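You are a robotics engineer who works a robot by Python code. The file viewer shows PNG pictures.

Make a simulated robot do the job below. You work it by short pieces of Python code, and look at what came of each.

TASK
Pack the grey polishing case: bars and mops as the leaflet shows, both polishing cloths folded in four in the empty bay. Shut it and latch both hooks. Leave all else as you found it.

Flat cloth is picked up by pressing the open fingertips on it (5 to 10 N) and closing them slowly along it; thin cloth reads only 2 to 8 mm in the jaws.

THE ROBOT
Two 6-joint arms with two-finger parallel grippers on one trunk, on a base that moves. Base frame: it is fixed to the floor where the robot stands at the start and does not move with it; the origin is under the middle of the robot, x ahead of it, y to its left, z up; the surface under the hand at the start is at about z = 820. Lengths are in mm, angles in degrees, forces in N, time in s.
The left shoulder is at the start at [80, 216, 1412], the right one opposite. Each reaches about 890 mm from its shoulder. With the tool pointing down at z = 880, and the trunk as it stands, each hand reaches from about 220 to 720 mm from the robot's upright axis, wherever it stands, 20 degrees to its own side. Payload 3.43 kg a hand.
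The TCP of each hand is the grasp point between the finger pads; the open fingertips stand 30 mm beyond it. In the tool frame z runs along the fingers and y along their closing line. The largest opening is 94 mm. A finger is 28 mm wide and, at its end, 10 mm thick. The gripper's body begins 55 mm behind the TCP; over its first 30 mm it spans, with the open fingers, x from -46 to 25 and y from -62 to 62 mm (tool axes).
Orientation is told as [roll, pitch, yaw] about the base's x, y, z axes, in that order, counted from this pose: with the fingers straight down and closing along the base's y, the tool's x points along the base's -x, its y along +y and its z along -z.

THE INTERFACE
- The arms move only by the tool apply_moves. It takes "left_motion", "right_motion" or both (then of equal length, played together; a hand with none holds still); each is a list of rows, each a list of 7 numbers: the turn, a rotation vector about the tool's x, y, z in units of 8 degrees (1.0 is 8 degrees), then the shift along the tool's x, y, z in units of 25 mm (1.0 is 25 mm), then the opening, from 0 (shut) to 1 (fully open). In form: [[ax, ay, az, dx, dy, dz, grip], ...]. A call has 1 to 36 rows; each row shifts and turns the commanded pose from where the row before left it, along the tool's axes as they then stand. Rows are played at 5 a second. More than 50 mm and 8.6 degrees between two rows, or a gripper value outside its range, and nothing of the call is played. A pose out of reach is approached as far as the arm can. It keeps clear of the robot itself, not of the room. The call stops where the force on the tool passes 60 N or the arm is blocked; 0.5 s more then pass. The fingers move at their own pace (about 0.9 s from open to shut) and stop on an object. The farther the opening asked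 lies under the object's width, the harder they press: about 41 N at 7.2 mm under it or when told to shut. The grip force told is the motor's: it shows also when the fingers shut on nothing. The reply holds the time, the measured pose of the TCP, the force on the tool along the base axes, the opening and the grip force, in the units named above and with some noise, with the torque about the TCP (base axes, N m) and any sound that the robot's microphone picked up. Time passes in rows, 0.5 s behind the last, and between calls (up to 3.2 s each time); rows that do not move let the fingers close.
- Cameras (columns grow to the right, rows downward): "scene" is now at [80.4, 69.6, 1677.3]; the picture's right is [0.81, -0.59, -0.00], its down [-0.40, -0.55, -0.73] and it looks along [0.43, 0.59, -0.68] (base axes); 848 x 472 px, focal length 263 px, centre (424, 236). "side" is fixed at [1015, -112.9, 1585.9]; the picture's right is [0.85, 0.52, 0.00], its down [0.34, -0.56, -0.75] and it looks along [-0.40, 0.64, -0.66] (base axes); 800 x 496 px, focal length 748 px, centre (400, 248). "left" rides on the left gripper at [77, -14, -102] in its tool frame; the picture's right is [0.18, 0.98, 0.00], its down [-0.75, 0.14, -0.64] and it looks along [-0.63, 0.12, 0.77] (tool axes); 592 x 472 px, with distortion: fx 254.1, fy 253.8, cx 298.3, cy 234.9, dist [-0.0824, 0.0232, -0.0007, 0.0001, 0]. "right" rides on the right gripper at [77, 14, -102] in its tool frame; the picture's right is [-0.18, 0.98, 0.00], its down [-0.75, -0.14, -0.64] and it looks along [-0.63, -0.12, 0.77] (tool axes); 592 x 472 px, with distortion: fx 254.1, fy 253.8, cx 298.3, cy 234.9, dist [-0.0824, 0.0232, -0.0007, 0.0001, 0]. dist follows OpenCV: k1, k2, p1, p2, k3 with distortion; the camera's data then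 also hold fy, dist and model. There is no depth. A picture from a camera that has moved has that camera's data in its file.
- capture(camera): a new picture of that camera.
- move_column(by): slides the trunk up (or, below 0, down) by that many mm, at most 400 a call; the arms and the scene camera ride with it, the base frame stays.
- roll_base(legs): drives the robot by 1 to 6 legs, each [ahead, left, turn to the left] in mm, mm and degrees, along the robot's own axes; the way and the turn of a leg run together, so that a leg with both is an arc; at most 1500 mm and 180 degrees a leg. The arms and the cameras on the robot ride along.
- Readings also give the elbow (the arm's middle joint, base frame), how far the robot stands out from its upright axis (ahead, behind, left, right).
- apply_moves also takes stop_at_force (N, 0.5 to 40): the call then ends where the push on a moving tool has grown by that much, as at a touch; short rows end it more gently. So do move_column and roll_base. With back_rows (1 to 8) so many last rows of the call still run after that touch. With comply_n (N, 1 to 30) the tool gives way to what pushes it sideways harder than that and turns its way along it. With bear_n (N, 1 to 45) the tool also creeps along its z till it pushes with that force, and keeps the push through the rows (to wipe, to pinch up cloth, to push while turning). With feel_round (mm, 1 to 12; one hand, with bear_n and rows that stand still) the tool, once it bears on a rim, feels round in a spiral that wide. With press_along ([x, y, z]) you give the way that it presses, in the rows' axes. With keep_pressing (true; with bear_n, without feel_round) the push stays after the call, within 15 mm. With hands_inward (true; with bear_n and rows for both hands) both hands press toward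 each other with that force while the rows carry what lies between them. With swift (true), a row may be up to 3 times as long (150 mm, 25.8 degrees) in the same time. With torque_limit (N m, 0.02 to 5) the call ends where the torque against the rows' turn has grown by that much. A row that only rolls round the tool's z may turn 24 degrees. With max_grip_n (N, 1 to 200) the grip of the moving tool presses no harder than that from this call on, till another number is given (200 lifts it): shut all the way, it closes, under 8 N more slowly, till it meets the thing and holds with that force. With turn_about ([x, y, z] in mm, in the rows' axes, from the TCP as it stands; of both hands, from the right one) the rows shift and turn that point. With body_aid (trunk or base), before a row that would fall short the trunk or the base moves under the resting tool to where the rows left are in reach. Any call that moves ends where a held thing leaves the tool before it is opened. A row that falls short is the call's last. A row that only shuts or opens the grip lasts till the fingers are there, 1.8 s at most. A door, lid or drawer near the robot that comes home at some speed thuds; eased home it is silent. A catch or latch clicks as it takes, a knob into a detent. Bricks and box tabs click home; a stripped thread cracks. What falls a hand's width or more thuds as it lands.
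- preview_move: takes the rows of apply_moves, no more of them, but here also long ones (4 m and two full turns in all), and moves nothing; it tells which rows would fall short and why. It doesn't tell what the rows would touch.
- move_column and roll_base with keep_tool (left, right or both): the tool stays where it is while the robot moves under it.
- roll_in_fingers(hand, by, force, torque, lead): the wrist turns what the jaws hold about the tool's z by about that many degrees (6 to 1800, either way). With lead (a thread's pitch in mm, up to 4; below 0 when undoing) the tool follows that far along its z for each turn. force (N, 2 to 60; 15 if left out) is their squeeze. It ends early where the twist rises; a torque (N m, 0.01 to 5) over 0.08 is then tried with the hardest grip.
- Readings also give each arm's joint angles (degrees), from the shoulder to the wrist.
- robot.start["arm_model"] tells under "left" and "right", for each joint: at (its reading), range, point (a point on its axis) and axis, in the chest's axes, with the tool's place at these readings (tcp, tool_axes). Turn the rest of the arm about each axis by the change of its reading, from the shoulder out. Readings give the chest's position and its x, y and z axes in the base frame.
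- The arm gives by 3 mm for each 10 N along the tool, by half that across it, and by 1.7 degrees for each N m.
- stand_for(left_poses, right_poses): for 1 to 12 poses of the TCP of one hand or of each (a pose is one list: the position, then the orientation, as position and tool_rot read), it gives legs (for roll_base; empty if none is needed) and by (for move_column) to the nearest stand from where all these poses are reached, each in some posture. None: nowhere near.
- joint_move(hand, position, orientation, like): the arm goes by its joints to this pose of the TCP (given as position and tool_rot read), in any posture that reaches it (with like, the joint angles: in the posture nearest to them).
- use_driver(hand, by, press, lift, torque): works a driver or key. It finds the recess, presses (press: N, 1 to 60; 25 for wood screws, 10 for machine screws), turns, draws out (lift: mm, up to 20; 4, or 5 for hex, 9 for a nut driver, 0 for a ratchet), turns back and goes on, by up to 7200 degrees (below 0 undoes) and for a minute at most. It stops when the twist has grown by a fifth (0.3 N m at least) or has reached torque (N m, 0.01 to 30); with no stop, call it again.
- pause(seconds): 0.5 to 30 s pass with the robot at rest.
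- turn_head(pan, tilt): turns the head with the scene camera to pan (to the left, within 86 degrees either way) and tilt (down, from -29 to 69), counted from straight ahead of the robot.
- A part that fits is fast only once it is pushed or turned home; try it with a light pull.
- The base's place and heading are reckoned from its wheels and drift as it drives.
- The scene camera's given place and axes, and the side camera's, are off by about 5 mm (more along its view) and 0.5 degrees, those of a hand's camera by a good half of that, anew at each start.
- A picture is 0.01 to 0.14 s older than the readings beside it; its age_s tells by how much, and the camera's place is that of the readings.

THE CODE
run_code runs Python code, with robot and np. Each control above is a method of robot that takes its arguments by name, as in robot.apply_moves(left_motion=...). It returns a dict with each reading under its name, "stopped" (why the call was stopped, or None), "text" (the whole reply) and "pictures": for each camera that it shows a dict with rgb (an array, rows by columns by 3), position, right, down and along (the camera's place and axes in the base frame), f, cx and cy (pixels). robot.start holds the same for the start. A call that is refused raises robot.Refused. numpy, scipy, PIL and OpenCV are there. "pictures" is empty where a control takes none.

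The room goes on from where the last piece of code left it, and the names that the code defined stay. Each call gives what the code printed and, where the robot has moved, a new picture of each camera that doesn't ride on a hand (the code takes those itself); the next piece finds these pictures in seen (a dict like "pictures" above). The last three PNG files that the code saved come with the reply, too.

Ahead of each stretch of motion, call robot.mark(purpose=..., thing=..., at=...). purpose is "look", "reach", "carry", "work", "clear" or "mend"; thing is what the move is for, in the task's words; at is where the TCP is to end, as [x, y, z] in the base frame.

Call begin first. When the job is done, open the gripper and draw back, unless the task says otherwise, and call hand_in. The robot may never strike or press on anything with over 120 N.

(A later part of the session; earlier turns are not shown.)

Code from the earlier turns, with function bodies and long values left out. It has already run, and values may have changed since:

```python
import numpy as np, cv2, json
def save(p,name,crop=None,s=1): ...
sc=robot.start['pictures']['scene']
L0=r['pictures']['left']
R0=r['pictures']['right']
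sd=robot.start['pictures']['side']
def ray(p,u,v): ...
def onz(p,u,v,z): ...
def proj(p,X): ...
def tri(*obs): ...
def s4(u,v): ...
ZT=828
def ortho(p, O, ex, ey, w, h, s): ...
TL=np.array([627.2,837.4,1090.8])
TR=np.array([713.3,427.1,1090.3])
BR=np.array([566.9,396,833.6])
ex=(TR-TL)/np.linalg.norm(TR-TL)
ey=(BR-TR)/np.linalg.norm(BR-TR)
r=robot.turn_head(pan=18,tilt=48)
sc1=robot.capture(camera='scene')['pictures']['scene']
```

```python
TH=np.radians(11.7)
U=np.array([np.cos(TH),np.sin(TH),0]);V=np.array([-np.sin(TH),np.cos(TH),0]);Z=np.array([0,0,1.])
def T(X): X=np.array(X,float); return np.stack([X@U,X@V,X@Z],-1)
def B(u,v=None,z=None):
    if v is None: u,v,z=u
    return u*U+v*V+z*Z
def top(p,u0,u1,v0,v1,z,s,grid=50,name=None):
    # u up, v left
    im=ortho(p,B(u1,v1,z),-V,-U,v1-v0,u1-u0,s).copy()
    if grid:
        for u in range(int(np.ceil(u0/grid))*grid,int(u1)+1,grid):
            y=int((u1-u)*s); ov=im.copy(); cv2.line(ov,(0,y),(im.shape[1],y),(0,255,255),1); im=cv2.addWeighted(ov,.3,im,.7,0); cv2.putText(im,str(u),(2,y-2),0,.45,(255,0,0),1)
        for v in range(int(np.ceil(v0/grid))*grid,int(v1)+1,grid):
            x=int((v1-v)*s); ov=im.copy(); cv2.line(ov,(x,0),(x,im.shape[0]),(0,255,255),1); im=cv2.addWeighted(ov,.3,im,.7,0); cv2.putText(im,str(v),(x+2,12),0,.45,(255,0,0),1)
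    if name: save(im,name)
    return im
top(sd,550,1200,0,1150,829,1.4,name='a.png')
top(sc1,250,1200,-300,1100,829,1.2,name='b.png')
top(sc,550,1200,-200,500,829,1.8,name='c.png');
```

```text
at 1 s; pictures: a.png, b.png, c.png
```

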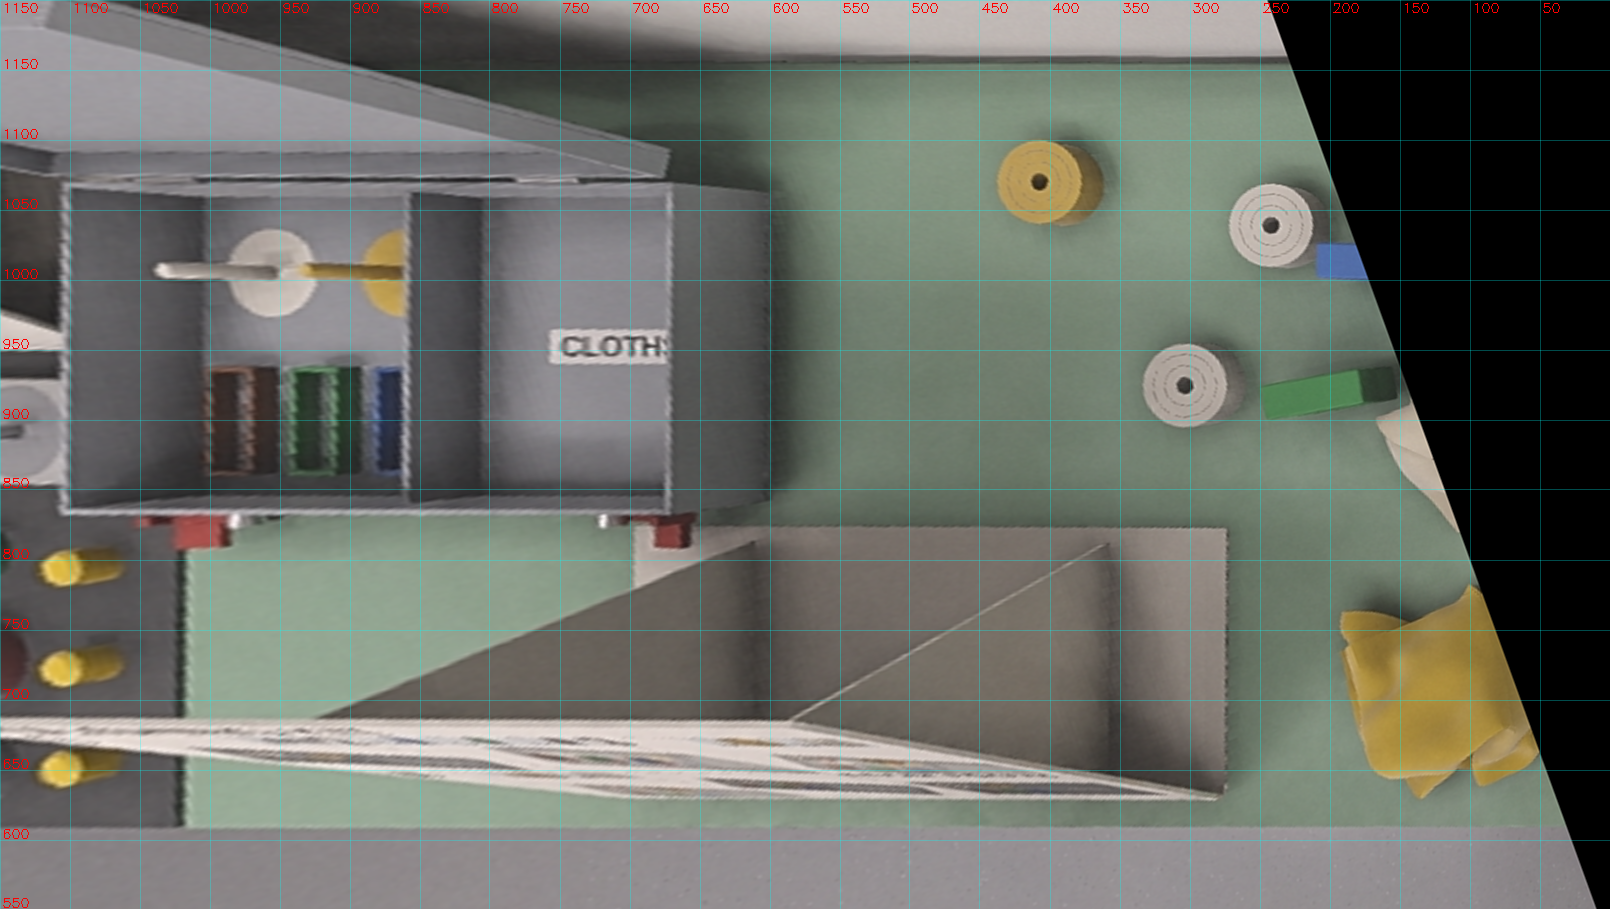

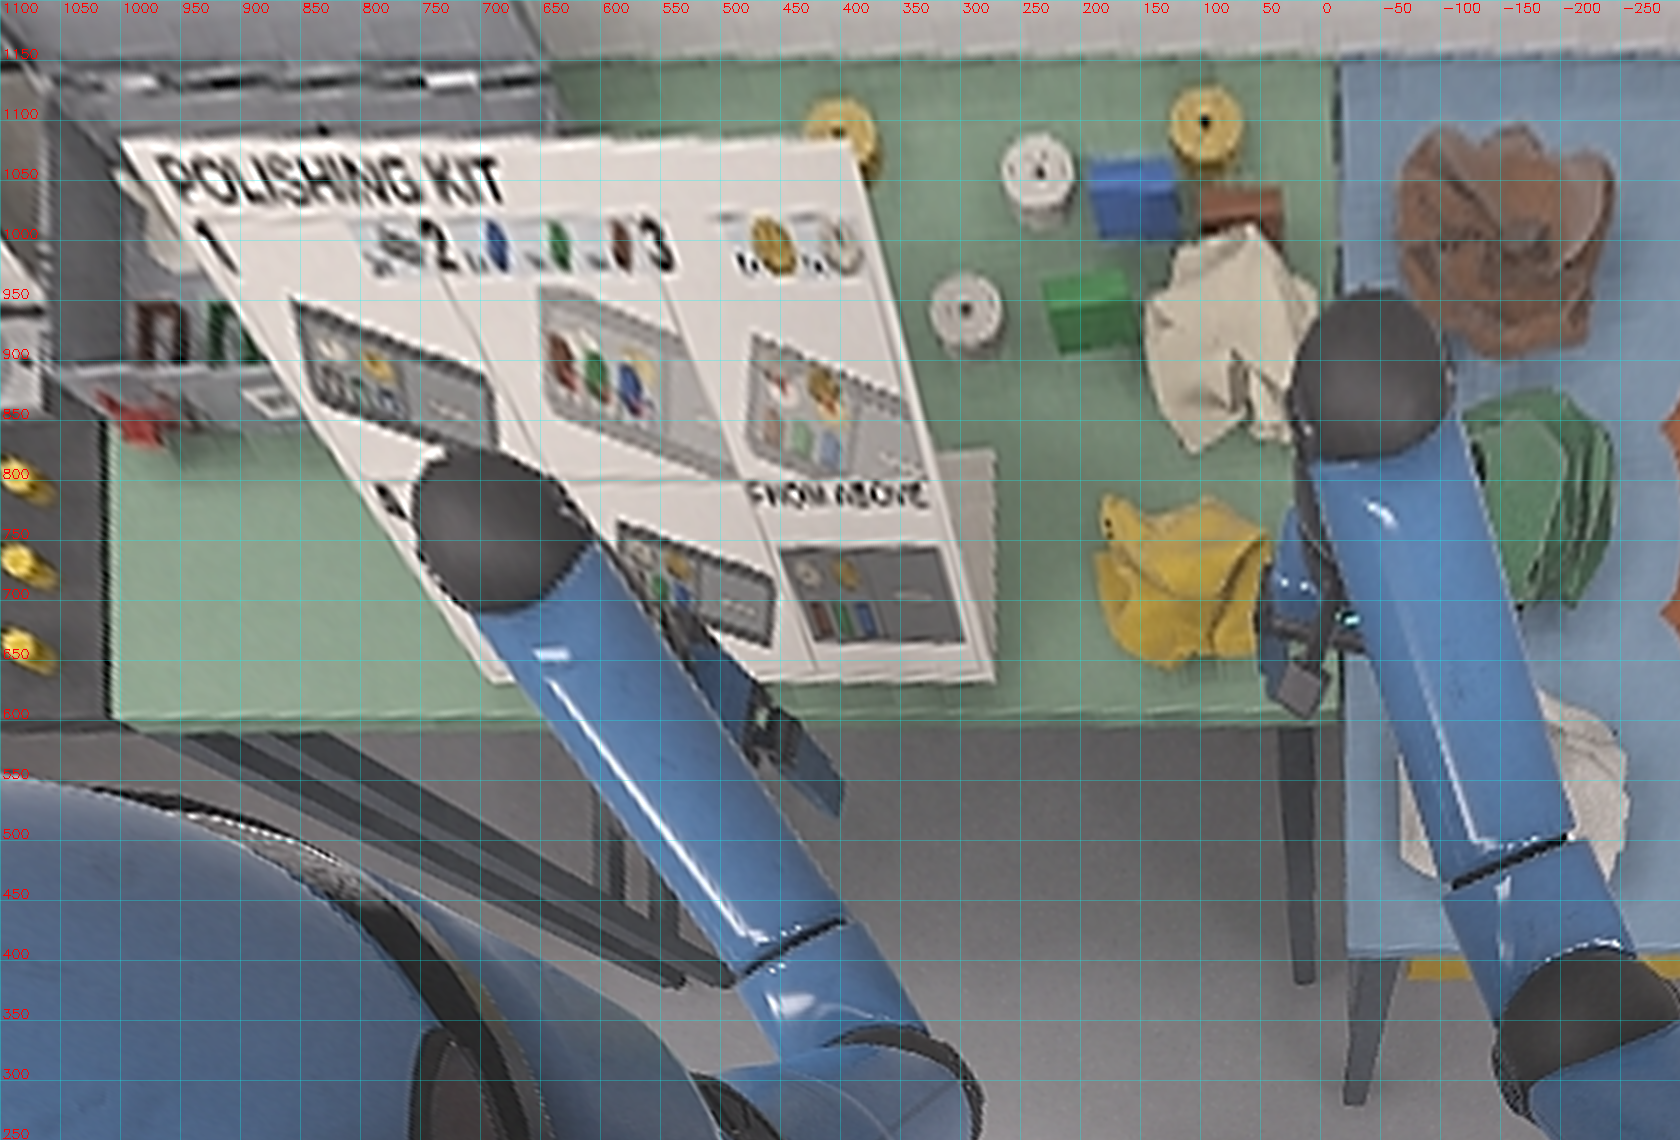

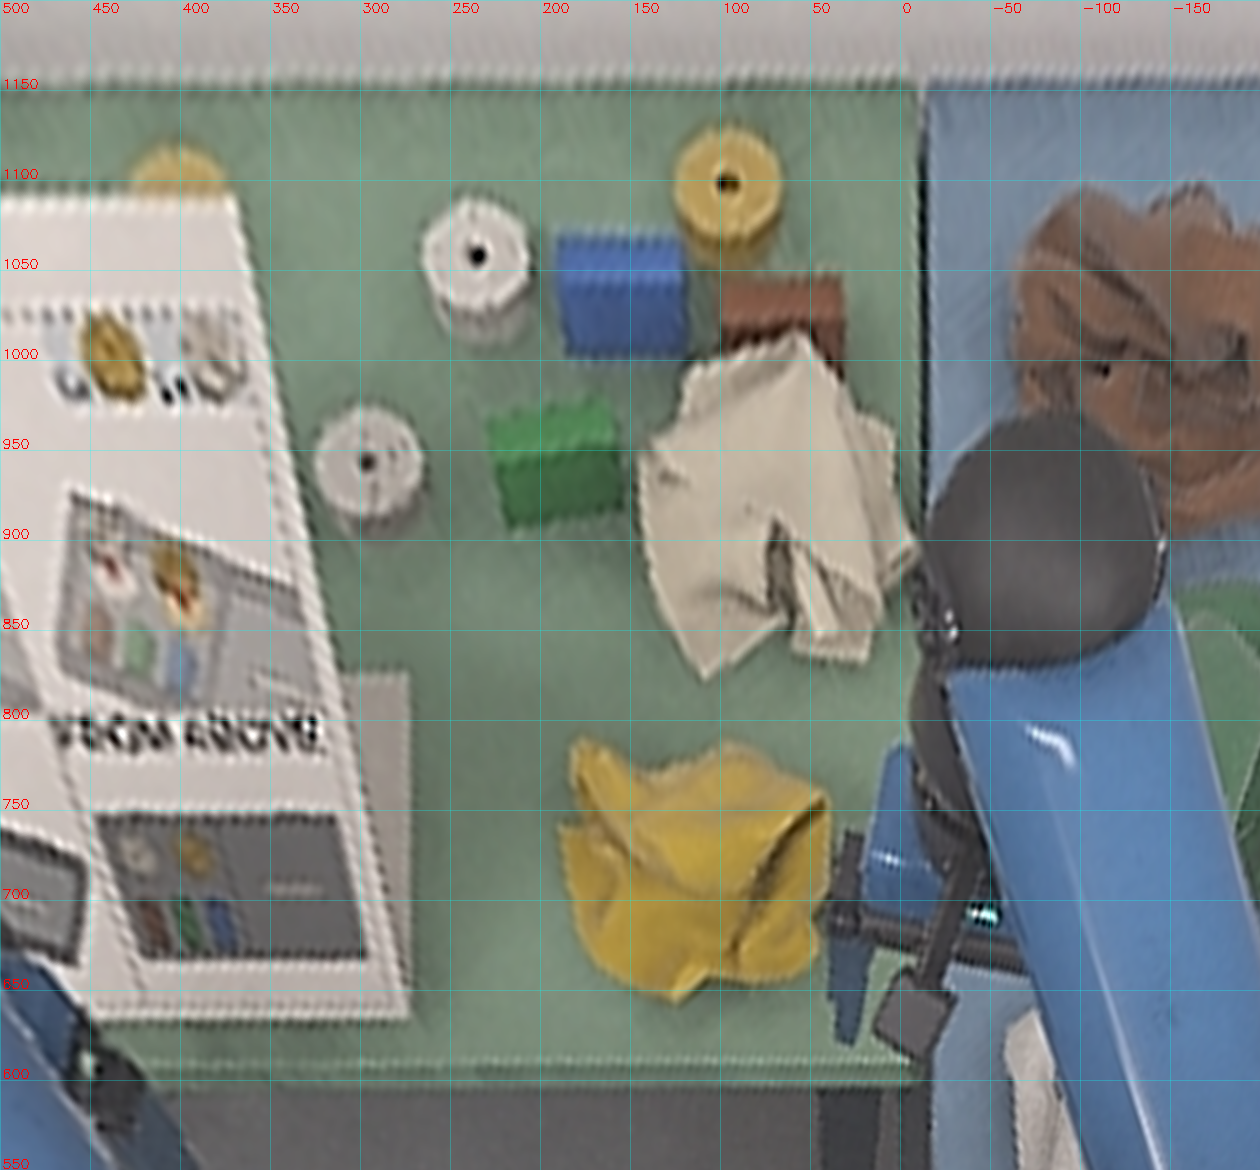

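```python
for n,(u,v) in dict(gr=(862,708),gl=(540,673),dk=(562,675),bl=(885,786)).items(): print(n,T(onz(sc1,u/2,v/2,0)))
for z in (0,150,250,350):
    print(z,[onz(sc1,u/2,v/2,z).round() for u,v in [(735,885),(760,855),(800,847),(870,860),(930,885),(975,925)]])
    print('  side',[onz(sd,u,v,z).round() for u,v in [(5,456),(50,457),(90,466),(115,483),(125,495)]])
from scipy.spatial.transform import Rotation as Rot
AM=robot.start['arm_model']
def fk(h,q):
    m=AM[h];pts=[np.array(p,float) for p in m['point']]+[np.array(m['tcp'],float)];ax=[np.array(a,float) for a in m['axis']]
    R=np.array(m['tool_axes'],float).T
    for i in range(7):
        if np.linalg.norm(ax[i])<.5: continue
        Q=Rot.from_rotvec(ax[i]/np.linalg.norm(ax[i])*np.radians(q[i]-m['at'][i])).as_matrix()
        for j in range(i+1,8): pts[j]=pts[i]+Q@(pts[j]-pts[i])
        for j in range(i+1,7): ax[j]=Q@ax[j]
        R=Q@R
    return np.array(pts),R
for h in ('left','right'):
    p,R=fk(h,[0]*7); print(h,p,R)
    p,R=fk(h,[0,0,0,90,0,0,0]); print(p[3:],R)
save(sc1,'a.png',(330,380,530,472),6)
```

```text
gr [648.9  18.9   0. ]
gl [ 643.7 1045.2    0. ]
dk [645.2 972.7   0. ]
bl [449.1 -63.5   0. ]
0 [array([128., 329.,   0.]), array([203., 294.,   0.]), array([250., 203.,   0.]), array([280.,  22.,   0.]), array([ 278., -135.,    0.]), array([ 237., -254.,    0.])]
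  side [array([-358.,  274.,   -0.]), array([-262.,  330.,    0.]), array([-159.,  364.,    0.]), array([-72., 363.,   0.]), array([-28., 353.,   0.])]
150 [array([126., 301., 150.]), array([194., 270., 150.]), array([238., 187., 150.]), array([265.,  22., 150.]), array([ 263., -121.,  150.]), array([ 225., -229.,  150.])]
  side [array([-228.,  237.,  150.]), array([-141.,  288.,  150.]), array([-48., 319., 150.]), array([ 31., 318., 150.]), array([ 71., 309., 150.])]
250 [array([125., 283., 250.]), array([189., 254., 250.]), array([229., 176., 250.]), array([254.,  22., 250.]), array([ 252., -111.,  250.]), array([ 217., -212.,  250.])]
  side [array([-142.,  213.,  250.]), array([-61., 260., 250.]), array([ 26., 289., 250.]), array([ 99., 288., 250.]), array([136., 280., 250.])]
350 [array([123., 265., 350.]), array([183., 238., 350.]), array([220., 165., 350.]), array([244.,  22., 350.]), array([ 242., -102.,  350.]), array([ 210., -196.,  350.])]
  side [array([-55., 189., 350.]), array([ 20., 232., 350.]), array([100., 259., 350.]), array([168., 258., 350.]), array([202., 250., 350.])]
left [[  79.7  215.4  102.1]
 [  79.8  215.5    0.3]
 [  79.7  215.5 -108.4]
 [ 116.8  215.5 -362.2]
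 [  79.7  215.5 -463.8]
 [  79.8  215.5 -679.7]
 [  79.9  215.5 -749.7]
 [  79.9  215.5 -884.7]] [[-1. -0.  0.]
 [-0.  1.  0.]
 [-0.  0. -1.]]
[[ 116.8  215.5 -362.2]
 [ 218.4  215.5 -399.2]
 [ 434.3  215.5 -399.1]
 [ 504.3  215.5 -399.1]
 [ 639.3  215.5 -399.1]] [[ 0. -0.  1.]
 [ 0.  1.  0.]
 [-1.  0.  0.]]
right [[  79.7 -215.8  102.1]
 [  79.7 -215.8    0.2]
 [  79.7 -215.8 -108.5]
 [ 116.8 -215.8 -362.3]
 [  79.8 -215.7 -463.8]
 [  79.9 -215.7 -679.8]
 [  79.9 -215.7 -749.8]
 [  79.9 -215.7 -884.8]] [[-1. -0.  0.]
 [-0.  1.  0.]
 [-0.  0. -1.]]
[[ 116.8 -215.8 -362.3]
 [ 218.3 -215.7 -399.2]
 [ 434.4 -215.7 -399.2]
 [ 504.4 -215.7 -399.2]
 [ 639.4 -215.7 -399.2]] [[ 0. -0.  1.]
 [ 0.  1.  0.]
 [-1.  0.  0.]]
at 1 s; pictures: a.png
```

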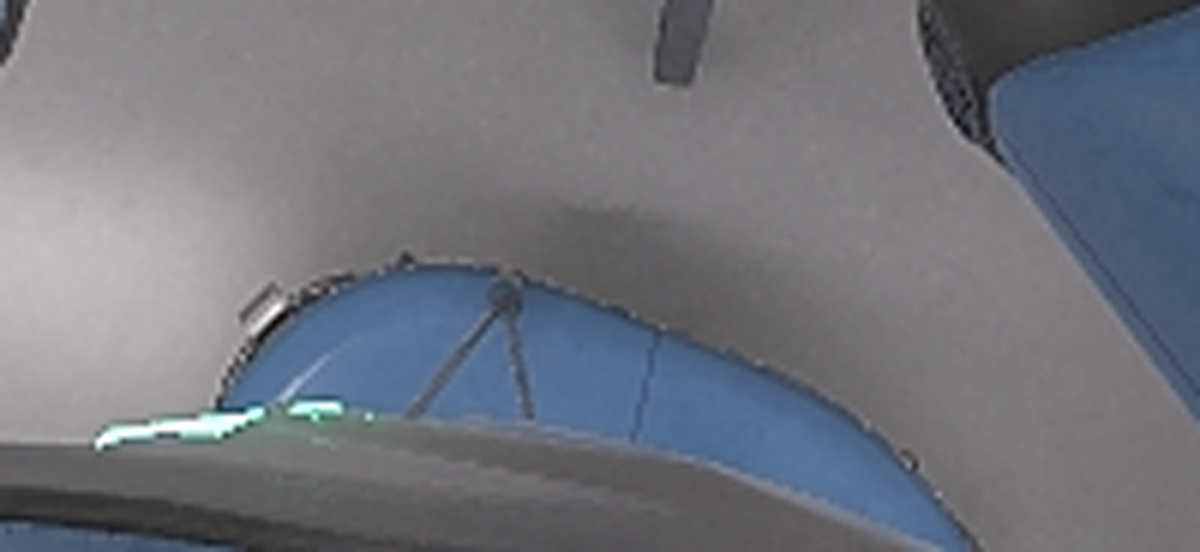

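```python
import time
lib=r'''
R0m=np.diag([-1.,1,-1])
def Rz(a): return Rot.from_euler('z',a,degrees=True).as_matrix()
def Ry(a): return Rot.from_euler('y',a,degrees=True).as_matrix()
def Rx(a): return Rot.from_euler('x',a,degrees=True).as_matrix()
def ori(yaw=0,tilt=0,roll=0): return Rz(yaw)@Ry(-tilt)@Rx(roll)@R0m   # tilt>0: fingers point away from the camera side
def rpy2R(r): return Rot.from_euler('xyz',r,degrees=True).as_matrix()@R0m
def R2rpy(R): return Rot.from_matrix(R@R0m.T).as_euler('xyz',degrees=True)
# table frame <- reckoned base frame: X_t = Rz(-CAL[2]) X_b + (CAL[0],CAL[1],0)
def T(X): return np.array(X,float)@Rz(-CAL[2]).T+np.array([CAL[0],CAL[1],0])
def B(X): return (np.array(X,float)-np.array([CAL[0],CAL[1],0]))@Rz(CAL[2]).T
def camT(p):
    q=dict(p);Q=Rz(-CAL[2]);q['position']=T(p['position'])
    for k in('right','down','along'): q[k]=Q@np.array(p[k])
    return q
def upd(r):
    for k,v in r.items():
        if k not in('pictures','text'): ST[k]=v
    return r
def pose(h): return T(ST[h+'_position']),Rz(-CAL[2])@rpy2R(ST[h+'_tool_rot'])
def stance():
    c=T(ST['chest position']);a=ST['chest axes'][0]
    return np.array([c[0],c[1],np.degrees(np.arctan2(a[1],a[0]))-CAL[2],c[2]])
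L1=np.hypot(37,362.5);L2=np.hypot(37,317.5);A1=np.arctan2(37,362.5);A2=np.arctan2(37,317.5)
LIM=np.array([[-107,107],[-66,124],[0,0],[2,147],[-164,164],[-115,115],[-172,172.]])
def ik(h,p,R,st):
    sg=1 if h=='left' else -1
    Q=Rz(st[2]);C=np.array([st[0],st[1],st[3]])
    pc=Q.T@(np.array(p)-C);Rc=Q.T@R
    S=np.array([79.7,sg*215.6,0.2]);W=pc-205*Rc[:,2];d=W-S
    yaw=np.degrees(np.arctan2(d[1],d[0]));r=np.hypot(d[0],d[1]);D=np.hypot(r,d[2])
    if D>L1+L2-.5: return None
    b=np.arccos(np.clip((D*D-L1*L1-L2*L2)/(2*L1*L2),-1,1))
    a1=np.arctan2(r,-d[2])-np.arctan2(L2*np.sin(b),L1+L2*np.cos(b))
    q1=np.degrees(a1-A1);q3=np.degrees(b+A1+A2)
    F=Rz(yaw)@Ry(-(q1+q3));M=F.T@Rc@R0m.T   # = Rz(a) Ry(-q5) Rz(c)
    z=M[:,2];q5=-np.degrees(np.arccos(np.clip(z[2],-1,1)));a=np.degrees(np.arctan2(z[1],z[0]))
    N=(Rz(a)@Ry(-q5)).T@M;c=np.degrees(np.arctan2(N[1,0],N[0,0]))
    q=np.array([sg*yaw,q1,0,q3,sg*a,q5,sg*c])
    E=S+Rz(yaw)@Ry(-q1)@np.array([37,0,-362.5]);E2=E+F@np.array([-37,0,-60.])
    w=lambda x:Q@x+C
    return dict(q=q,S=w(S),E=w(E),E2=w(E2),W=w(W),D=D,ok=bool(np.all(q>=LIM[:,0]-1e-6)&np.all(q<=LIM[:,1]+1e-6)))
def seg(a,b,r,n): return np.c_[np.linspace(a,b,n),np.full(n,r)]
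def spheres(h,p,R,k,width=94):
    sg=-1 if h=='left' else 1
    arm=np.r_[seg(k['S'],k['E'],52,10),seg(k['E2'],k['W'],42,16),seg(k['W'],k['W']+70*R[:,2],38,4)]
    t=[[x,y,z,16] for x in(-30,9) for y in(-48,-24,0,24,48) for z in(-71,-95,-118)]
    t+=[[77,sg*14,-102,24],[92,sg*14,-120,22],[50,sg*10,-135,16]]
    t+=[[0,s*(width/2+7),z,12] for s in(-1,1) for z in(-45,-25,-5,18)]
    t=np.array(t,float);t[:,:3]=t[:,:3]@R.T+p
    return np.r_[arm,t]
def boxd(P,c,hs,R=np.eye(3)):
    d=np.abs((P[:,:3]-c)@R)-hs
    return (np.linalg.norm(np.maximum(d,0),axis=1)+np.minimum(d.max(1),0)-P[:,3])
OBS={'leaflet':(np.array([707.5,485,961.5]),np.array([2,211,149.]),Ry(30.4)),
 'leafsup':(np.array([770,485,900.]),np.array([40,128,75.]),np.eye(3)),
 'wall':(np.array([1260,500,1000.]),np.array([100,3000,1000.]),np.eye(3)),
 'lid':(np.array([1100,806,1000.]),np.array([14,204,112.]),Ry(12)),
 'leaflet2':(np.array([1010,1265,961.5]),np.array([2,211,149.]),Ry(30.4))}
def clear(h,p,R,st,width=94):
    k=ik(h,p,R,st)
    if k is None: return None
    P=spheres(h,np.array(p,float),R,k,width)
    k['P']=P;k['c']={n:float(boxd(P,*o).min()) for n,o in OBS.items()}
    return k
def rep(n,h,p,R,st):
    k=clear(h,p,R,st)
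    if k is None: print(n,h,'OUT');return
    m=sorted(k['c'].items(),key=lambda x:x[1])[:2]
    print(n,h,'ok' if k['ok'] else 'LIMIT','D%.0f'%k['D'],k['q'].round(),[(a,round(b)) for a,b in m])
'''
CAL=np.array([0,0,11.7]);ST={}
exec(lib);upd(r)
for h in('left','right'): print(ik(h,*pose(h),stance())['q'],ST[h+'_joint angles'])
print(stance())
def tip(p,R,dz=30): return np.array(p,float)-dz*R[:,2]
for P in ([400,330,-15,1430],[410,345,-20,1450]):
    print('P',P)
    for n,h,p,R in [('blue','left',(1012,155,850),ori(-90,0)),('blue','left',(1012,155,850),ori(-90,15)),('green','right',(925,190,850),ori(90,0)),('green','right',(925,190,850),ori(90,15)),('brown','right',(997,65,850),ori(90,0)),
      ('w2','left',(1040,232,836),ori(-30,15)),('y1','left',(1070,395,836),ori(-10,15)),('w1','right',(925,293,836),ori(70,15)),('y2','right',(1078,95,836),ori(0,20)),('y2','left',(1078,95,836),ori(-40,20))]:
        rep(n,h,tip(p,R),R,P)
for Q in ([340,890,0,1430],):
    print('Q',Q)
    for n,h,p,R in [('blue','left',(900,850,853),ori(0,0)),('green','right',(900,907,853),ori(0,0)),('brown','right',(900,965,853),ori(0,0)),
      ('w','left',(1005,953,845),ori(-30,15)),('y','left',(1005,858,845),ori(-30,15)),('w','right',(1005,953,860),ori(30,15)),('y','right',(1005,858,860),ori(20,20))]:
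        rep(n,h,tip(p,R),R,Q)
```

```text
[  41.5   13.6    0.   100.3    0.2 -113.9  -41.2] [41.6, 13.6, 0.0, 100.3, 0.2, -113.9, -41.2]
[ -33.9   33.3    0.    74.3   -0.  -107.6   33.9] [-33.9, 33.3, 0.0, 74.4, 0.0, -107.7, 33.9]
[   0.3    0.1  -11.7 1411.5]
P [400, 330, -15, 1430]
blue left OUT
blue left ok D667 [-17.  40.   0.  38.  13. -71. -61.] [('leaflet', 0), ('wall', 82)]
green right ok D617 [-25.  26.   0.  64.  -0. -90. -80.] [('leaflet', 65), ('leafsup', 137)]
green right ok D616 [-18.  25.   0.  64.  15. -89. -87.] [('leaflet', 111), ('leafsup', 161)]
brown right ok D672 [-11.  43.   0.  34.  -0. -77. -94.] [('wall', 97), ('leaflet', 158)]
w2 left ok D638 [-14.  29.   0.  55.   0. -69.  -1.] [('leaflet', -42), ('leafsup', 66)]
y1 left ok D613 [  2.  23.   0.  65.  -1. -73.   3.] [('leaflet', -40), ('leafsup', 53)]
w1 right ok D622 [-31.  25.   0.  62.  12. -78. -56.] [('leaflet', 30), ('leafsup', 68)]
y2 right OUT
y2 left OUT
P [410, 345, -20, 1450]
blue left OUT
blue left ok D661 [-14.  36.   0.  42.  13. -70. -60.] [('leaflet', 3), ('wall', 82)]
green right ok D635 [-28.  29.   0.  56.  -0. -85. -82.] [('leaflet', 62), ('leafsup', 137)]
green right ok D635 [-22.  28.   0.  56.  15. -84. -90.] [('leaflet', 107), ('leafsup', 161)]
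brown right OUT
w2 left ok D633 [-11.  26.   0.  57.  -0. -68.   1.] [('leaflet', -39), ('leafsup', 71)]
y1 left ok D606 [  6.  19.   0.  68.  -1. -72.   4.] [('leaflet', -42), ('leafsup', 58)]
w1 right ok D638 [-34.  27.   0.  55.  13. -74. -59.] [('leaflet', 25), ('leafsup', 68)]
y2 right OUT
y2 left OUT
Q [340, 890, 0, 1430]
blue left ok D643 [-28.  33.   0.  53.   0. -86.  28.] [('lid', 127), ('leaflet', 132)]
green right ok D634 [-26.  31.   0.  57.  -0. -88.  26.] [('leaflet2', 91), ('leaflet', 93)]
brown right ok D657 [-31.  38.   0.  45.  -0. -82.  31.] [('leaflet2', 44), ('lid', 127)]
w left ok D653 [-13.  35.   0.  47.   5. -68. -18.] [('leaflet2', 25), ('lid', 27)]
y left ok D678 [-22.  45.   0.  28.   2. -58.  -9.] [('lid', 27), ('wall', 113)]
w right ok D680 [-25.  48.   0.  24.   2. -58.  -6.] [('lid', 27), ('leaflet2', 45)]
y right ok D637 [-17.  31.   0.  55.   1. -66.  -3.] [('lid', 37), ('leaflet', 42)]
at 1 s; pictures: none, as the robot has not moved
```

```python
print(T(onz(sc1,427/2,281/2,1090)),T(onz(sc1,249/2,270/2,1090)),T(onz(sc1,446/2,413/2,832)))
print('lid',T(onz(sc1,627/2,282/2,1096)),T(onz(sc1,448/2,273/2,1096)),T(tri((sc1,627/2,282/2),(sd,440+1256/4,447/4))[0]),T(tri((sc1,631/2,284/2),(sd,440+1305/4,465/4))[0]))
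LEGS=[(649,19),(645,973),(644,1045),(449,-63)]
def baseclear(st):
    Q=Rz(st[2])[:2,:2];m=[]
    for l in LEGS:
        d=Q.T@(np.array(l)-np.array(st[:2]));d=d-np.array([-37,0]);d=np.abs(d)-(np.array([293,287])-130)
        m.append(np.linalg.norm(np.maximum(d,0))+min(d.max(),0)-130-25)
    return min(m)
def best(h,p,oris,zc,ref,umax=420,n=3,cmin=40,Dmax=668):
    out=[]
    for u in range(300,umax+1,20):
      for v in range(260,1000,20):
        for a in range(-30,31,5):
            st=[u,v,a,zc]
            if baseclear(st)<15: continue
            for o in oris:
                R=ori(*o);k=ik(h,tip(p,R),R,st)
                if k is None or not k['ok'] or k['D']>Dmax: continue
                k=clear(h,tip(p,R),R,st);c=min(b for a_,b in k['c'].items() if a_!='lid')
                if c<cmin: continue
                out.append((round(np.hypot(u-ref[0],v-ref[1])+3*abs(a-ref[2])),st,o,round(k['D']),round(c)))
    out.sort(key=lambda x:x[0]);return out[:n]
for zc in (1411,):
  for n,p,o in [('blue',(1012,155,850),[(90,0)]),('green',(925,190,850),[(90,0)]),('brown',(997,65,850),[(90,0)]),
      ('w2',(1040,232,836),[(40,0)]),('w2',(1040,232,836),[(40,15)]),('y1',(1070,395,836),[(30,15)]),('w1',(925,293,836),[(70,15)]),('y2',(1078,95,836),[(0,15)])]:
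    print(zc,n,best('right',p,o,zc,(340,900,0)))
```

```text
[1090.  1041.8 1090. ] [1092.6 1474.1 1090. ] [ 943.3 1057.   832. ]
lid [1123.   596.6 1096. ] [1118.1 1007.4 1096. ] [1105.8  587.  1107.6] [1120.5  589.  1099. ]
1411 blue [(437, [380, 480, -5, 1411], (90, 0), 666, 40), (440, [360, 460, 0, 1411], (90, 0), 665, 45), (454, [400, 480, -10, 1411], (90, 0), 665, 41)]
1411 green [(497, [300, 420, -5, 1411], (90, 0), 652, 40), (500, [320, 400, 0, 1411], (90, 0), 618, 44), (500, [340, 400, 0, 1411], (90, 0), 601, 44)]
1411 brown [(330, [420, 580, 0, 1411], (90, 0), 666, 42), (349, [420, 560, 0, 1411], (90, 0), 657, 44), (360, [400, 560, 5, 1411], (90, 0), 662, 44)]
1411 w2 [(543, [400, 360, 0, 1411], (40, 0), 661, 41), (546, [420, 360, 0, 1411], (40, 0), 644, 41), (561, [420, 360, -5, 1411], (40, 0), 661, 44)]
1411 w2 [(500, [360, 400, 0, 1411], (40, 15), 654, 42), (502, [380, 400, 0, 1411], (40, 15), 637, 43), (504, [400, 400, 0, 1411], (40, 15), 621, 43)]
1411 y1 []
1411 w1 [(618, [400, 300, 5, 1411], (70, 15), 554, 40), (621, [380, 280, 0, 1411], (70, 15), 590, 42), (636, [380, 280, -5, 1411], (70, 15), 606, 41)]
1411 y2 [(388, [420, 520, 0, 1411], (0, 15), 658, 42), (400, [400, 520, 5, 1411], (0, 15), 662, 40), (404, [400, 500, 0, 1411], (0, 15), 668, 56)]
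at 1 s; pictures: none, as the robot has not moved
```

```python
OBS['leaflet2']=(np.array([1015,1262,961.5]),np.array([2,215,149.]),Ry(30.4))
lib2=r'''
from scipy.spatial.transform import Slerp
GR={'left':1.0,'right':1.0}
def ang(A,Bm): return np.degrees(Rot.from_matrix(A.T@Bm).magnitude())
def plan(paths,v=42,w=7.5,smooth=True):
    """paths: {hand:[(p,R,grip[,v]),...]} equal numbers of waypoints -> {hand:[(p,R,g) per row]}"""
    hs=list(paths);n=len(paths[hs[0]]);W={}
    for h in hs:
        p,R=pose(h);W[h]=[(p,R,GR[h])]
        for q in paths[h]:
            l=W[h][-1];W[h].append((np.array(q[0],float) if q[0] is not None else l[0],q[1] if len(q)>1 and q[1] is not None else l[1],q[2] if len(q)>2 and q[2] is not None else l[2]))
    ts=[0]
    for i in range(n):
        d=1e-3
        for h in hs:
            vv=paths[h][i][3] if len(paths[h][i])>3 else v
            d=max(d,np.linalg.norm(W[h][i+1][0]-W[h][i][0])/vv,ang(W[h][i][1],W[h][i+1][1])/w)
        ts.append(ts[-1]+d)
    ts=np.array(ts);N=max(1,int(np.ceil(ts[-1]-1e-6)));t=np.linspace(0,ts[-1],N+1);out={}
    sm=lambda a:(np.r_[a[:1],a[:1],a]*.25+np.r_[a[:1],a,a[-1:]]*.5+np.r_[a,a[-1:],a[-1:]]*.25) if smooth and N>1 else a
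    for h in hs:
        P=np.stack([np.interp(t,ts,[x[0][k] for x in W[h]]) for k in range(3)],1);P=sm(P);tt=np.clip(sm(t),0,ts[-1])
        Rs=Slerp(ts,Rot.from_matrix([x[1] for x in W[h]]))(tt).as_matrix();G=np.interp(tt,ts,[x[2] for x in W[h]])
        out[h]=[(P[i],Rs[i],G[i]) for i in range(1,len(P))]
    return out
def torows(h,seq):
    p,R=pose(h);rows=[]
    for q,Q,g in seq:
        rows.append([*(np.degrees(Rot.from_matrix(R.T@Q).as_rotvec())/8),*(R.T@(q-p)/25),float(np.clip(g,0,1))]);p,R=q,Q
    return [[float(x) for x in r] for r in rows]
def check(S,st=None,skip=()):
    st=stance() if st is None else st;res={}
    for h,seq in S.items():
        m=(1e9,None,None);bad=[];Dm=0
        for i,(p,R,g) in enumerate(seq):
            k=clear(h,p,R,st,94*g)
            if k is None: bad.append((i,'out'));continue
            if not k['ok']: bad.append((i,k['q'].round().tolist()))
            Dm=max(Dm,k['D'])
            for n,c in k['c'].items():
                if n not in skip and c<m[0]: m=(round(c),n,i)
        res[h]=dict(rows=len(seq),clear=m,D=round(Dm),bad=bad[:3])
    if len(S)==2:
        m=1e9
        for a,b in zip(S['left'],S['right']):
            ka,kb=clear('left',a[0],a[1],st,94*a[2]),clear('right',b[0],b[1],st,94*b[2])
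            if ka and kb: m=min(m,(np.linalg.norm(ka['P'][:,None,:3]-kb['P'][None,:,:3],axis=2)-ka['P'][:,None,3]-kb['P'][None,:,3]).min())
        res['arms']=round(m)
    return res
def status(r=None,hs=('left','right')):
    for h in hs:
        p,R=pose(h);print(h,p,R2rpy(R),'w',ST[h+'_gripper_width'],'g',ST[h+'_grasp_force'],'F',Rz(-CAL[2])@np.array(ST[h+'_wrist_force']))
    if r is not None:
        print('t',r.get('clock'),'stopped',r['stopped'],'stance',stance())
        known=('clock','left_','right_','trunk travel','robot x','stands out','chest','head pan')
        for l in r['text'].split('\n'):
            if l and not l.startswith(known): print('  >',l)
def play(S,quiet=False,**kw):
    hs=list(S);n=len(S[hs[0]]);rows={h:torows(h,S[h]) for h in hs}
    for i in range(0,n,36):
        r=upd(robot.apply_moves(**{h+'_motion':rows[h][i:i+36] for h in hs},**kw))
        for h in hs: GR[h]=rows[h][min(n,i+36)-1][6]
        if r['stopped']: break
    if not quiet or r['stopped']: status(r,hs)
    return r
def go(paths,v=42,w=7.5,cmin=12,skip=(),dry=False,smooth=True,hold=0,force=False,**kw):
    S=plan(paths,v,w,smooth)
    for h in S: S[h]=S[h]+[S[h][-1]]*hold
    c=check(S,skip=skip);ok=all(c[h]['clear'][0]>=cmin and not c[h]['bad'] for h in S) and c.get('arms',99)>5
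    if dry or not ok: print('check',c)
    if dry: return S
    assert ok or force,'path not clear'
    return play(S,**kw)
def grip(h,g,n=1,**kw):
    r=upd(robot.apply_moves(**{h+'_motion':[[0,0,0,0,0,0,g]]*n},**kw));GR[h]=g;status(r,[h]);return r
def mark(purpose,thing,at): robot.mark(purpose=purpose,thing=thing,at=[round(float(x),1) for x in B(at)])
def legs_to(*sts):
    c=stance()[:3];L=[]
    for s in sts:
        d=Rz(-c[2])[:2,:2]@(np.array(s[:2])-c[:2]);a=np.radians(s[2]-c[2])
        if abs(a)>1e-4: d=np.linalg.solve(np.array([[np.sin(a),-(1-np.cos(a))],[1-np.cos(a),np.sin(a)]])/a,d)
        L.append([float(d[0]),float(d[1]),float(s[2]-c[2])]);c=np.array(s[:3],float)
    return L
def ride(h,st2,st1=None,pR=None):
    st1=stance() if st1 is None else st1;p,R=pose(h) if pR is None else pR;Q=Rz(st2[2]-st1[2])
    return Q@(p-np.array([st1[0],st1[1],0]))+np.array([st2[0],st2[1],0]),Q@R
def rollcheck(*sts,start=None,poses=None):
    c0=stance() if start is None else np.array(start,float);c=c0;res={'base':1e9}
    for s in sts:
        s=np.r_[s[:3],c0[3]]
        for f in np.linspace(0,1,16):
            st=c+(s-c)*f;res['base']=min(res['base'],round(baseclear(st)))
            for h in('left','right'):
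                k=clear(h,*ride(h,st,c0,(poses or {}).get(h)),st,94*GR[h])
                if k is None: res[h+'_out']=-1;continue
                n=min(k['c'],key=k['c'].get)
                if k['c'][n]<res.get(h,(1e9,))[0]: res[h]=(round(k['c'][n]),n)
        c=s
    return res
def roll(*sts,cmin=25,**kw):
    c=rollcheck(*sts);print('rollcheck',c)
    assert c['base']>=5 and c['left'][0]>=cmin and c['right'][0]>=cmin
    r=upd(robot.roll_base(legs=legs_to(*sts),**kw));status(r);return r
RAW={}
def cap(c):
    p=robot.capture(camera=c)['pictures'][c];RAW[c]=p
    return camT(p) if c!='side' else SIDE(p)
def SIDE(p):
    q=dict(p);Q=Rz(-11.7)
    for k in('position','right','down','along'): q[k]=Q@np.array(p[k])
    return q
def top(p,u0,u1,v0,v1,z,s,grid=50,name=None):
    im=ortho(p,(u1,v1,z),(0,-1,0),(-1,0,0),v1-v0,u1-u0,s).copy()
    if grid:
        ov=im.copy()
        for u in range(int(np.ceil(u0/grid))*grid,int(u1)+1,grid): y=int(round((u1-u)*s));cv2.line(ov,(0,y),(im.shape[1],y),(0,255,255),1)
        for v in range(int(np.ceil(v0/grid))*grid,int(v1)+1,grid): x=int(round((v1-v)*s));cv2.line(ov,(x,0),(x,im.shape[0]),(0,255,255),1)
        im=cv2.addWeighted(ov,.3,im,.7,0)
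        for u in range(int(np.ceil(u0/grid))*grid,int(u1)+1,grid): cv2.putText(im,str(u),(2,int((u1-u)*s)-2),0,.45,(255,0,0),1)
        for v in range(int(np.ceil(v0/grid))*grid,int(v1)+1,grid): cv2.putText(im,str(v),(int((v1-v)*s)+2,12),0,.45,(255,0,0),1)
    if name: save(im,name)
    return im
'''
exec(lib2)
st0=stance();P1=[350,400,0]
pR=ride('right',st0,P1,(np.array([925,190,985.]),ori(90,0)))
Q0=Rz(st0[2])
pL=(Q0@np.array([175,628,950.]),ori(st0[2]+35))
mid=(Q0@np.array([296,578,952.]),ori(st0[2]+17))
pr0=pose('right')
paths={'left':[(mid[0],mid[1],1),(pL[0],pL[1],1)],'right':[((pr0[0]+pR[0])/2,ori(st0[2]+45),.8),(pR[0],pR[1],.55)]}
S=go(paths,dry=True)
print(rollcheck([180,330,0],P1,poses={'left':pL,'right':pR}),legs_to([180,330,0],P1))
pv=robot.preview_move(left_motion=torows('left',S['left']),right_motion=torows('right',S['right']));print(pv['text'])
```

```text
check {'left': {'rows': 14, 'clear': (155, 'leaflet', 0), 'D': 495, 'bad': []}, 'right': {'rows': 14, 'clear': (273, 'leaflet', 0), 'D': 585, 'bad': []}, 'arms': 267}
{'base': 89, 'left': (218, 'leaflet'), 'right': (51, 'leaflet')} [[145.36112032594454, 347.0621206105468, 11.7], [170.0, 70.0, 0.0]]
every row is in reach
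at 1 s; pictures: scene, side
```

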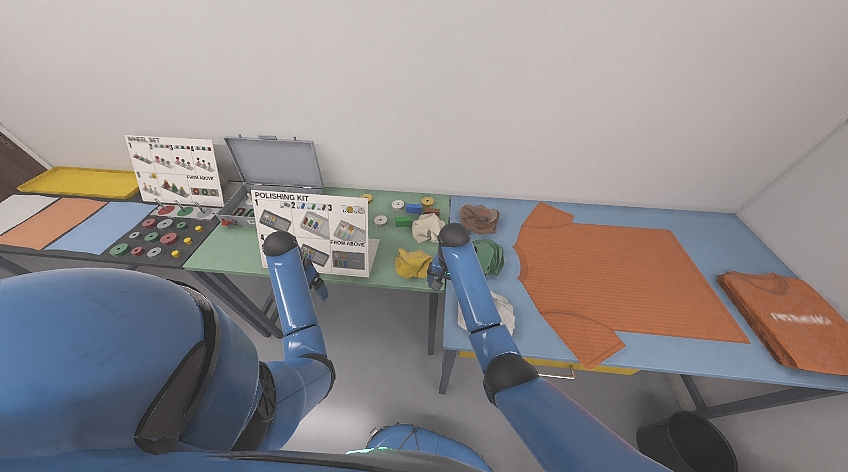

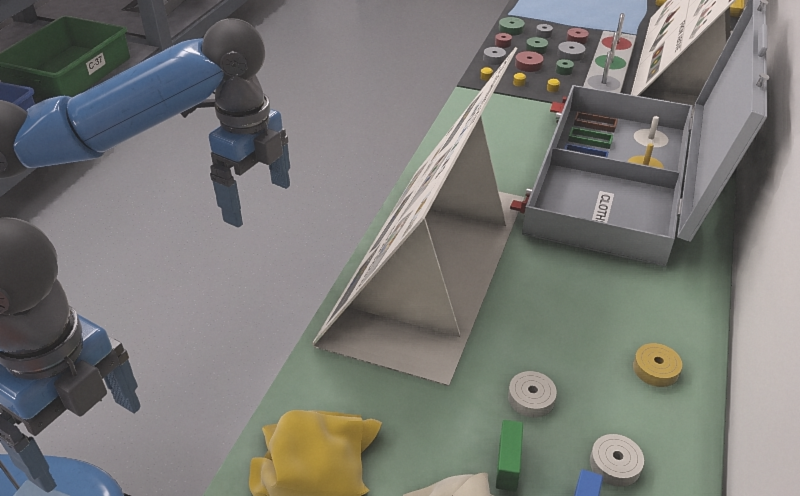

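```python
mark("reach","green bar",[925,190,985])
r=play(S)
r=roll([180,330,0],P1)
r=upd(robot.turn_head(pan=-8,tilt=54))
s1=cap('scene');d1=cap('side');h1=cap('right')
save(s1,'a.png',(200,60,650,400),3);save(h1,'b.png',None,2)
```

```text
left [298.3 579.3 950.3] [-0.1 -0.2 23.1] w 94.0 g 0.1 F [-0.7  0.6  0.5]
right [ 520.7 -322.1  984.9] [-0.1 -0.2 78.1] w 53.0 g 0.1 F [ 1.5  2.  -1. ]
t 4.6 stopped None stance [   0.2   -0.   -11.7 1411.5]
  > left joints allow a turn about the tool's z of: [130.0, -210.0]
  > right joints allow a turn about the tool's z of: [260.0, -80.0]
rollcheck {'base': 89, 'left': (218, 'leaflet'), 'right': (51, 'leaflet')}
left [ 522.6 1041.   949.8] [-0.1 -0.1 35.2] w 94.0 g 0.0 F [-1.1 -0.4  0.7]
right [928.3 206.2 984.9] [ 0.   0.  90.6] w 53.0 g 0.0 F [ 0.5 -0.3 -0.7]
t 9.1 stopped None stance [ 352.5  412.4    0.4 1411.4]
at 10 s; pictures: scene, side, a.png, b.png
```

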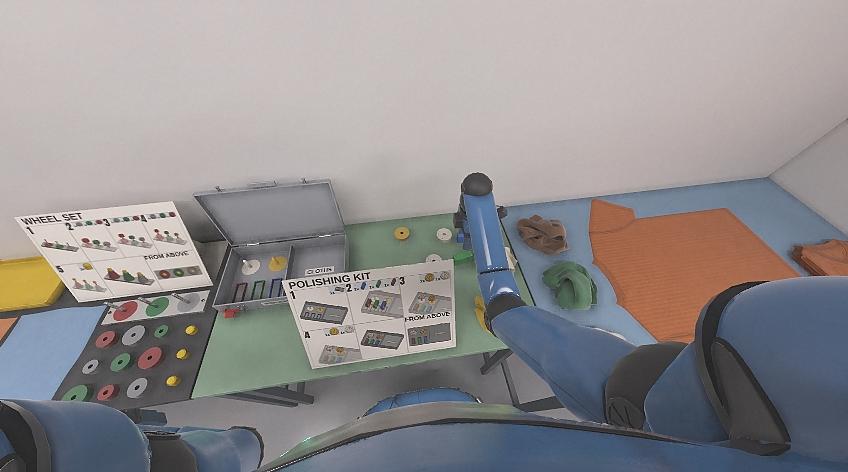

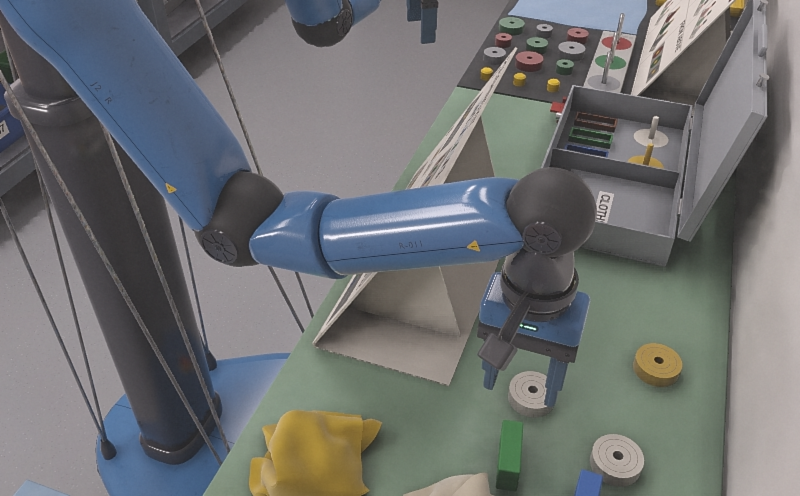

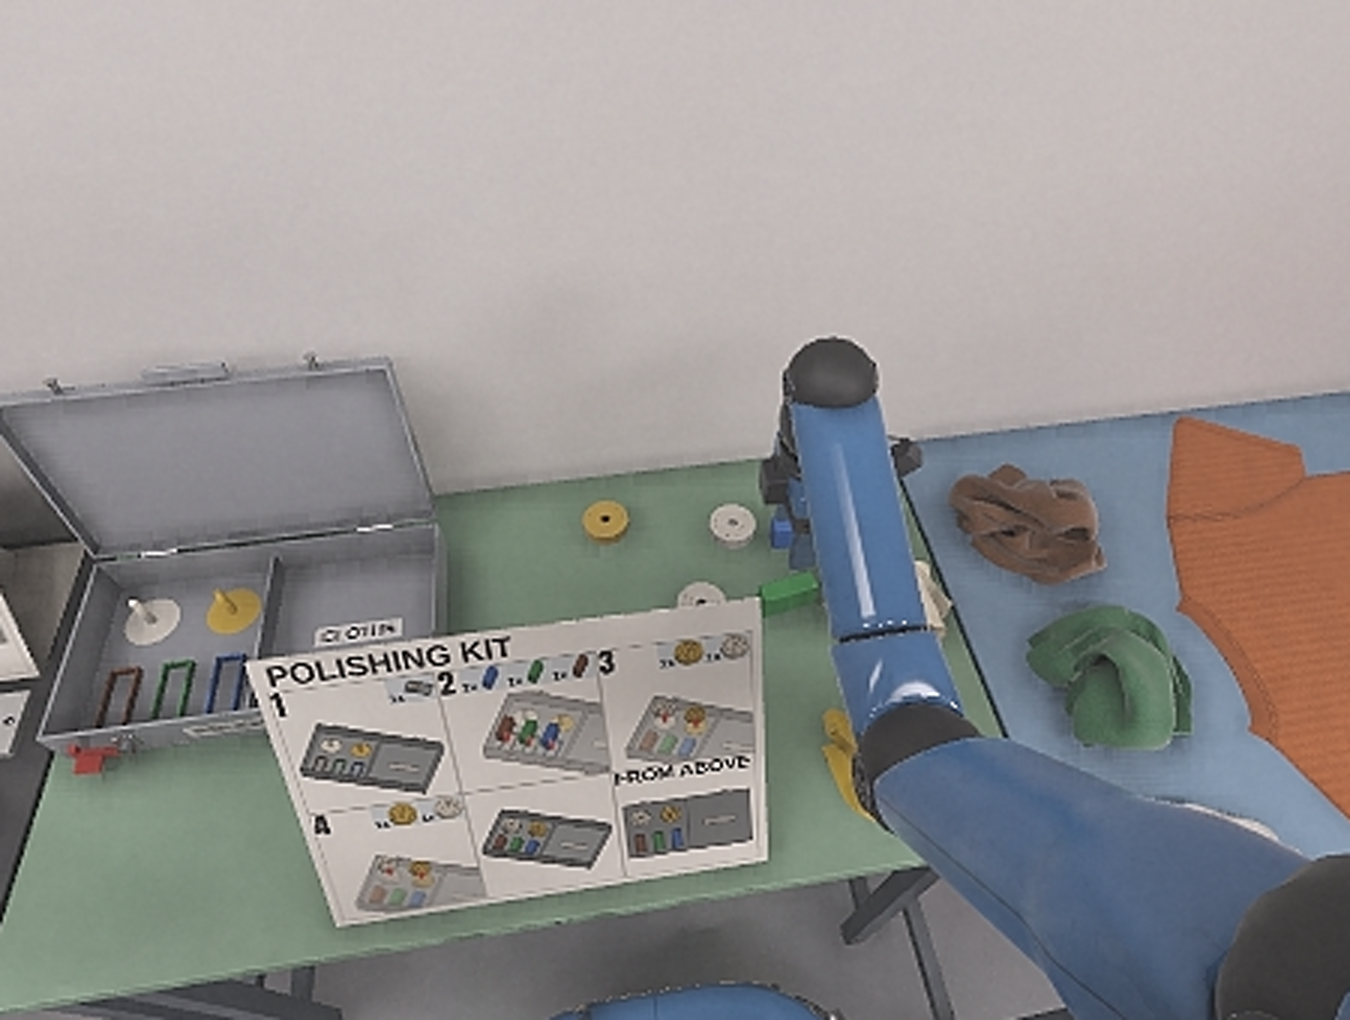

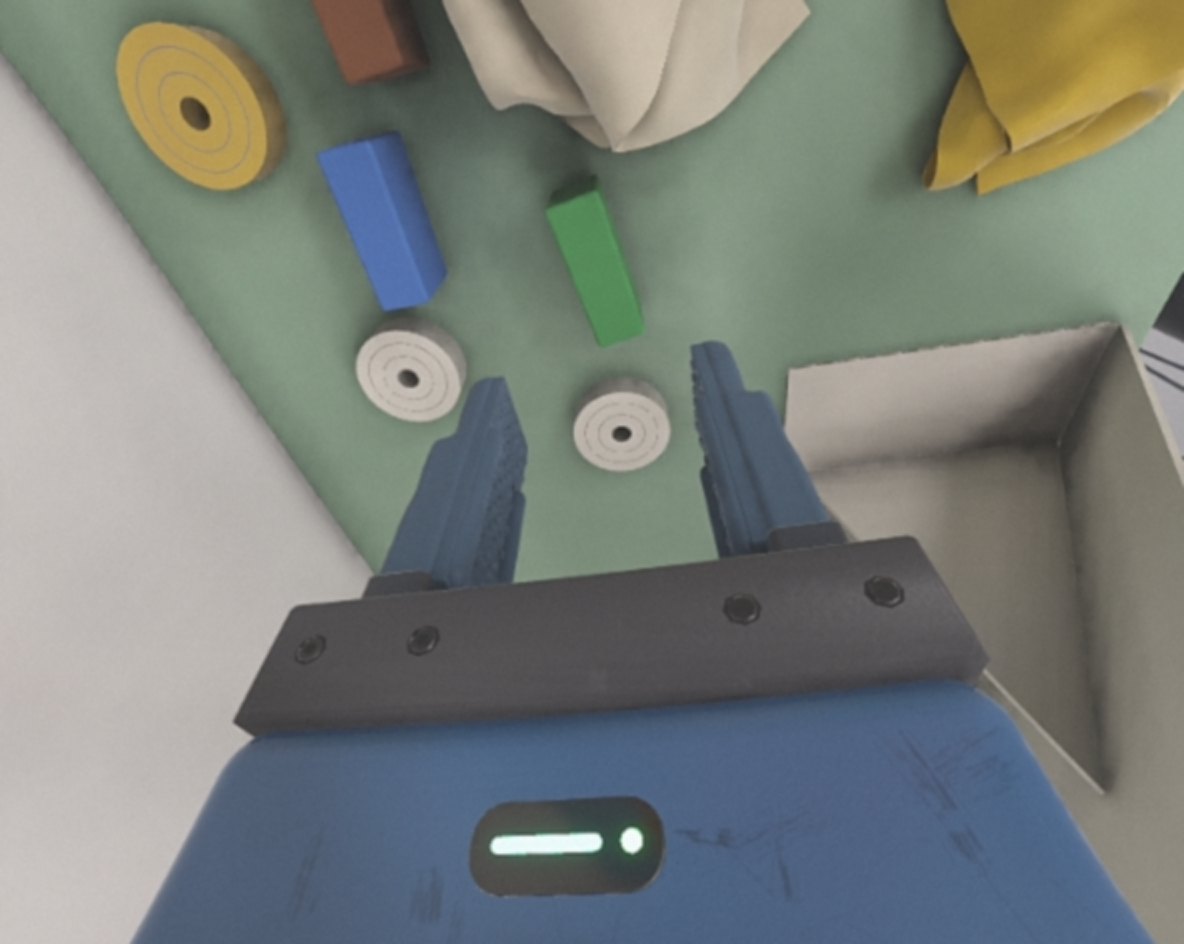

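```python
def blob(p,u,v,rad=5,dark=True):
    g=p['rgb'].astype(float).mean(2);u0,v0=int(round(u)),int(round(v))
    w=g[v0-rad:v0+rad+1,u0-rad:u0+rad+1];w=(np.percentile(w,70)-w) if dark else (w-np.percentile(w,30))
    w=np.clip(w-.4*w.max(),0,None);ys,xs=np.mgrid[v0-rad:v0+rad+1,u0-rad:u0+rad+1]
    return (p,(w*xs).sum()/w.sum(),(w*ys).sum()/w.sum())
d0=SIDE(sd)
w1h=blob(h1,311,217,7);w2h=blob(h1,204,189,7);y2h=blob(h1,97.5,57,10)
w1d=blob(d0,533,389,6);w2d=blob(d0,618,455,6);y1d=blob(d0,659,360,6)
w2s=blob(s1,200+733/3,60+523/3,2);y1s=blob(s1,200+605/3,60+519/3,2)
print('w1',tri(w1h,w1d));print('w2',tri(w2h,w2d),tri(w2h,w2s),tri(w2s,w2d));print('y1',tri(y1s,y1d))
for z in (840,846,850):
    print(z,'h',onz(*w1h,z),onz(*w2h,z),onz(*y2h,z),'d',onz(*w1d,z),onz(*w2d,z),onz(*y1d,z),'s',onz(*w2s,z),onz(*y1s,z))
top(h1,860,1130,10,340,865,4,10*5,name='a.png')
top(d0,860,1130,110,440,865,4,50,name='b.png')
save(h1,'c.png',(140,50,340,190),6)
```

```text
w1 (array([928.8, 295.8, 847. ]), [6.221212632316381, 6.22121263231636])
w2 (array([1041.5,  244.4,  835.9]), [6.538789318978907, 6.538789318978701]) (array([1042.4,  246.5,  846.7]), [1.7103964173929689, 1.7103964173927848]) (array([1043.8,  241.9,  837.2]), [7.070105350296982, 7.070105350296792])
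y1 (array([1073.2,  406.2,  836.2]), [5.48032643976268, 5.480326439762636])
840 h [932.7 307.4 840. ] [1044.   248.8  840. ] [1083.3  112.3  840. ] d [925.4 294.6 840. ] [1038.  234.  840.] [1068.4  397.2  840. ] s [1049.3  245.4  840. ] [1076.4  408.7  840. ]
846 h [932.3 303.1 846. ] [1040.9  245.9  846. ] [1079.2  112.7  846. ] d [925.7 289.7 846. ] [1037.5  229.6  846. ] [1067.7  391.4  846. ] s [1044.9  246.6  846. ] [1071.8  408.7  846. ]
850 h [932.  300.2 850. ] [1038.8  244.   850. ] [1076.5  113.   850. ] d [926.  286.4 850. ] [1037.1  226.6  850. ] [1067.1  387.6  850. ] s [1042.1  247.3  850. ] [1068.8  408.7  850. ]
at 10 s; pictures: a.png, b.png, c.png
```

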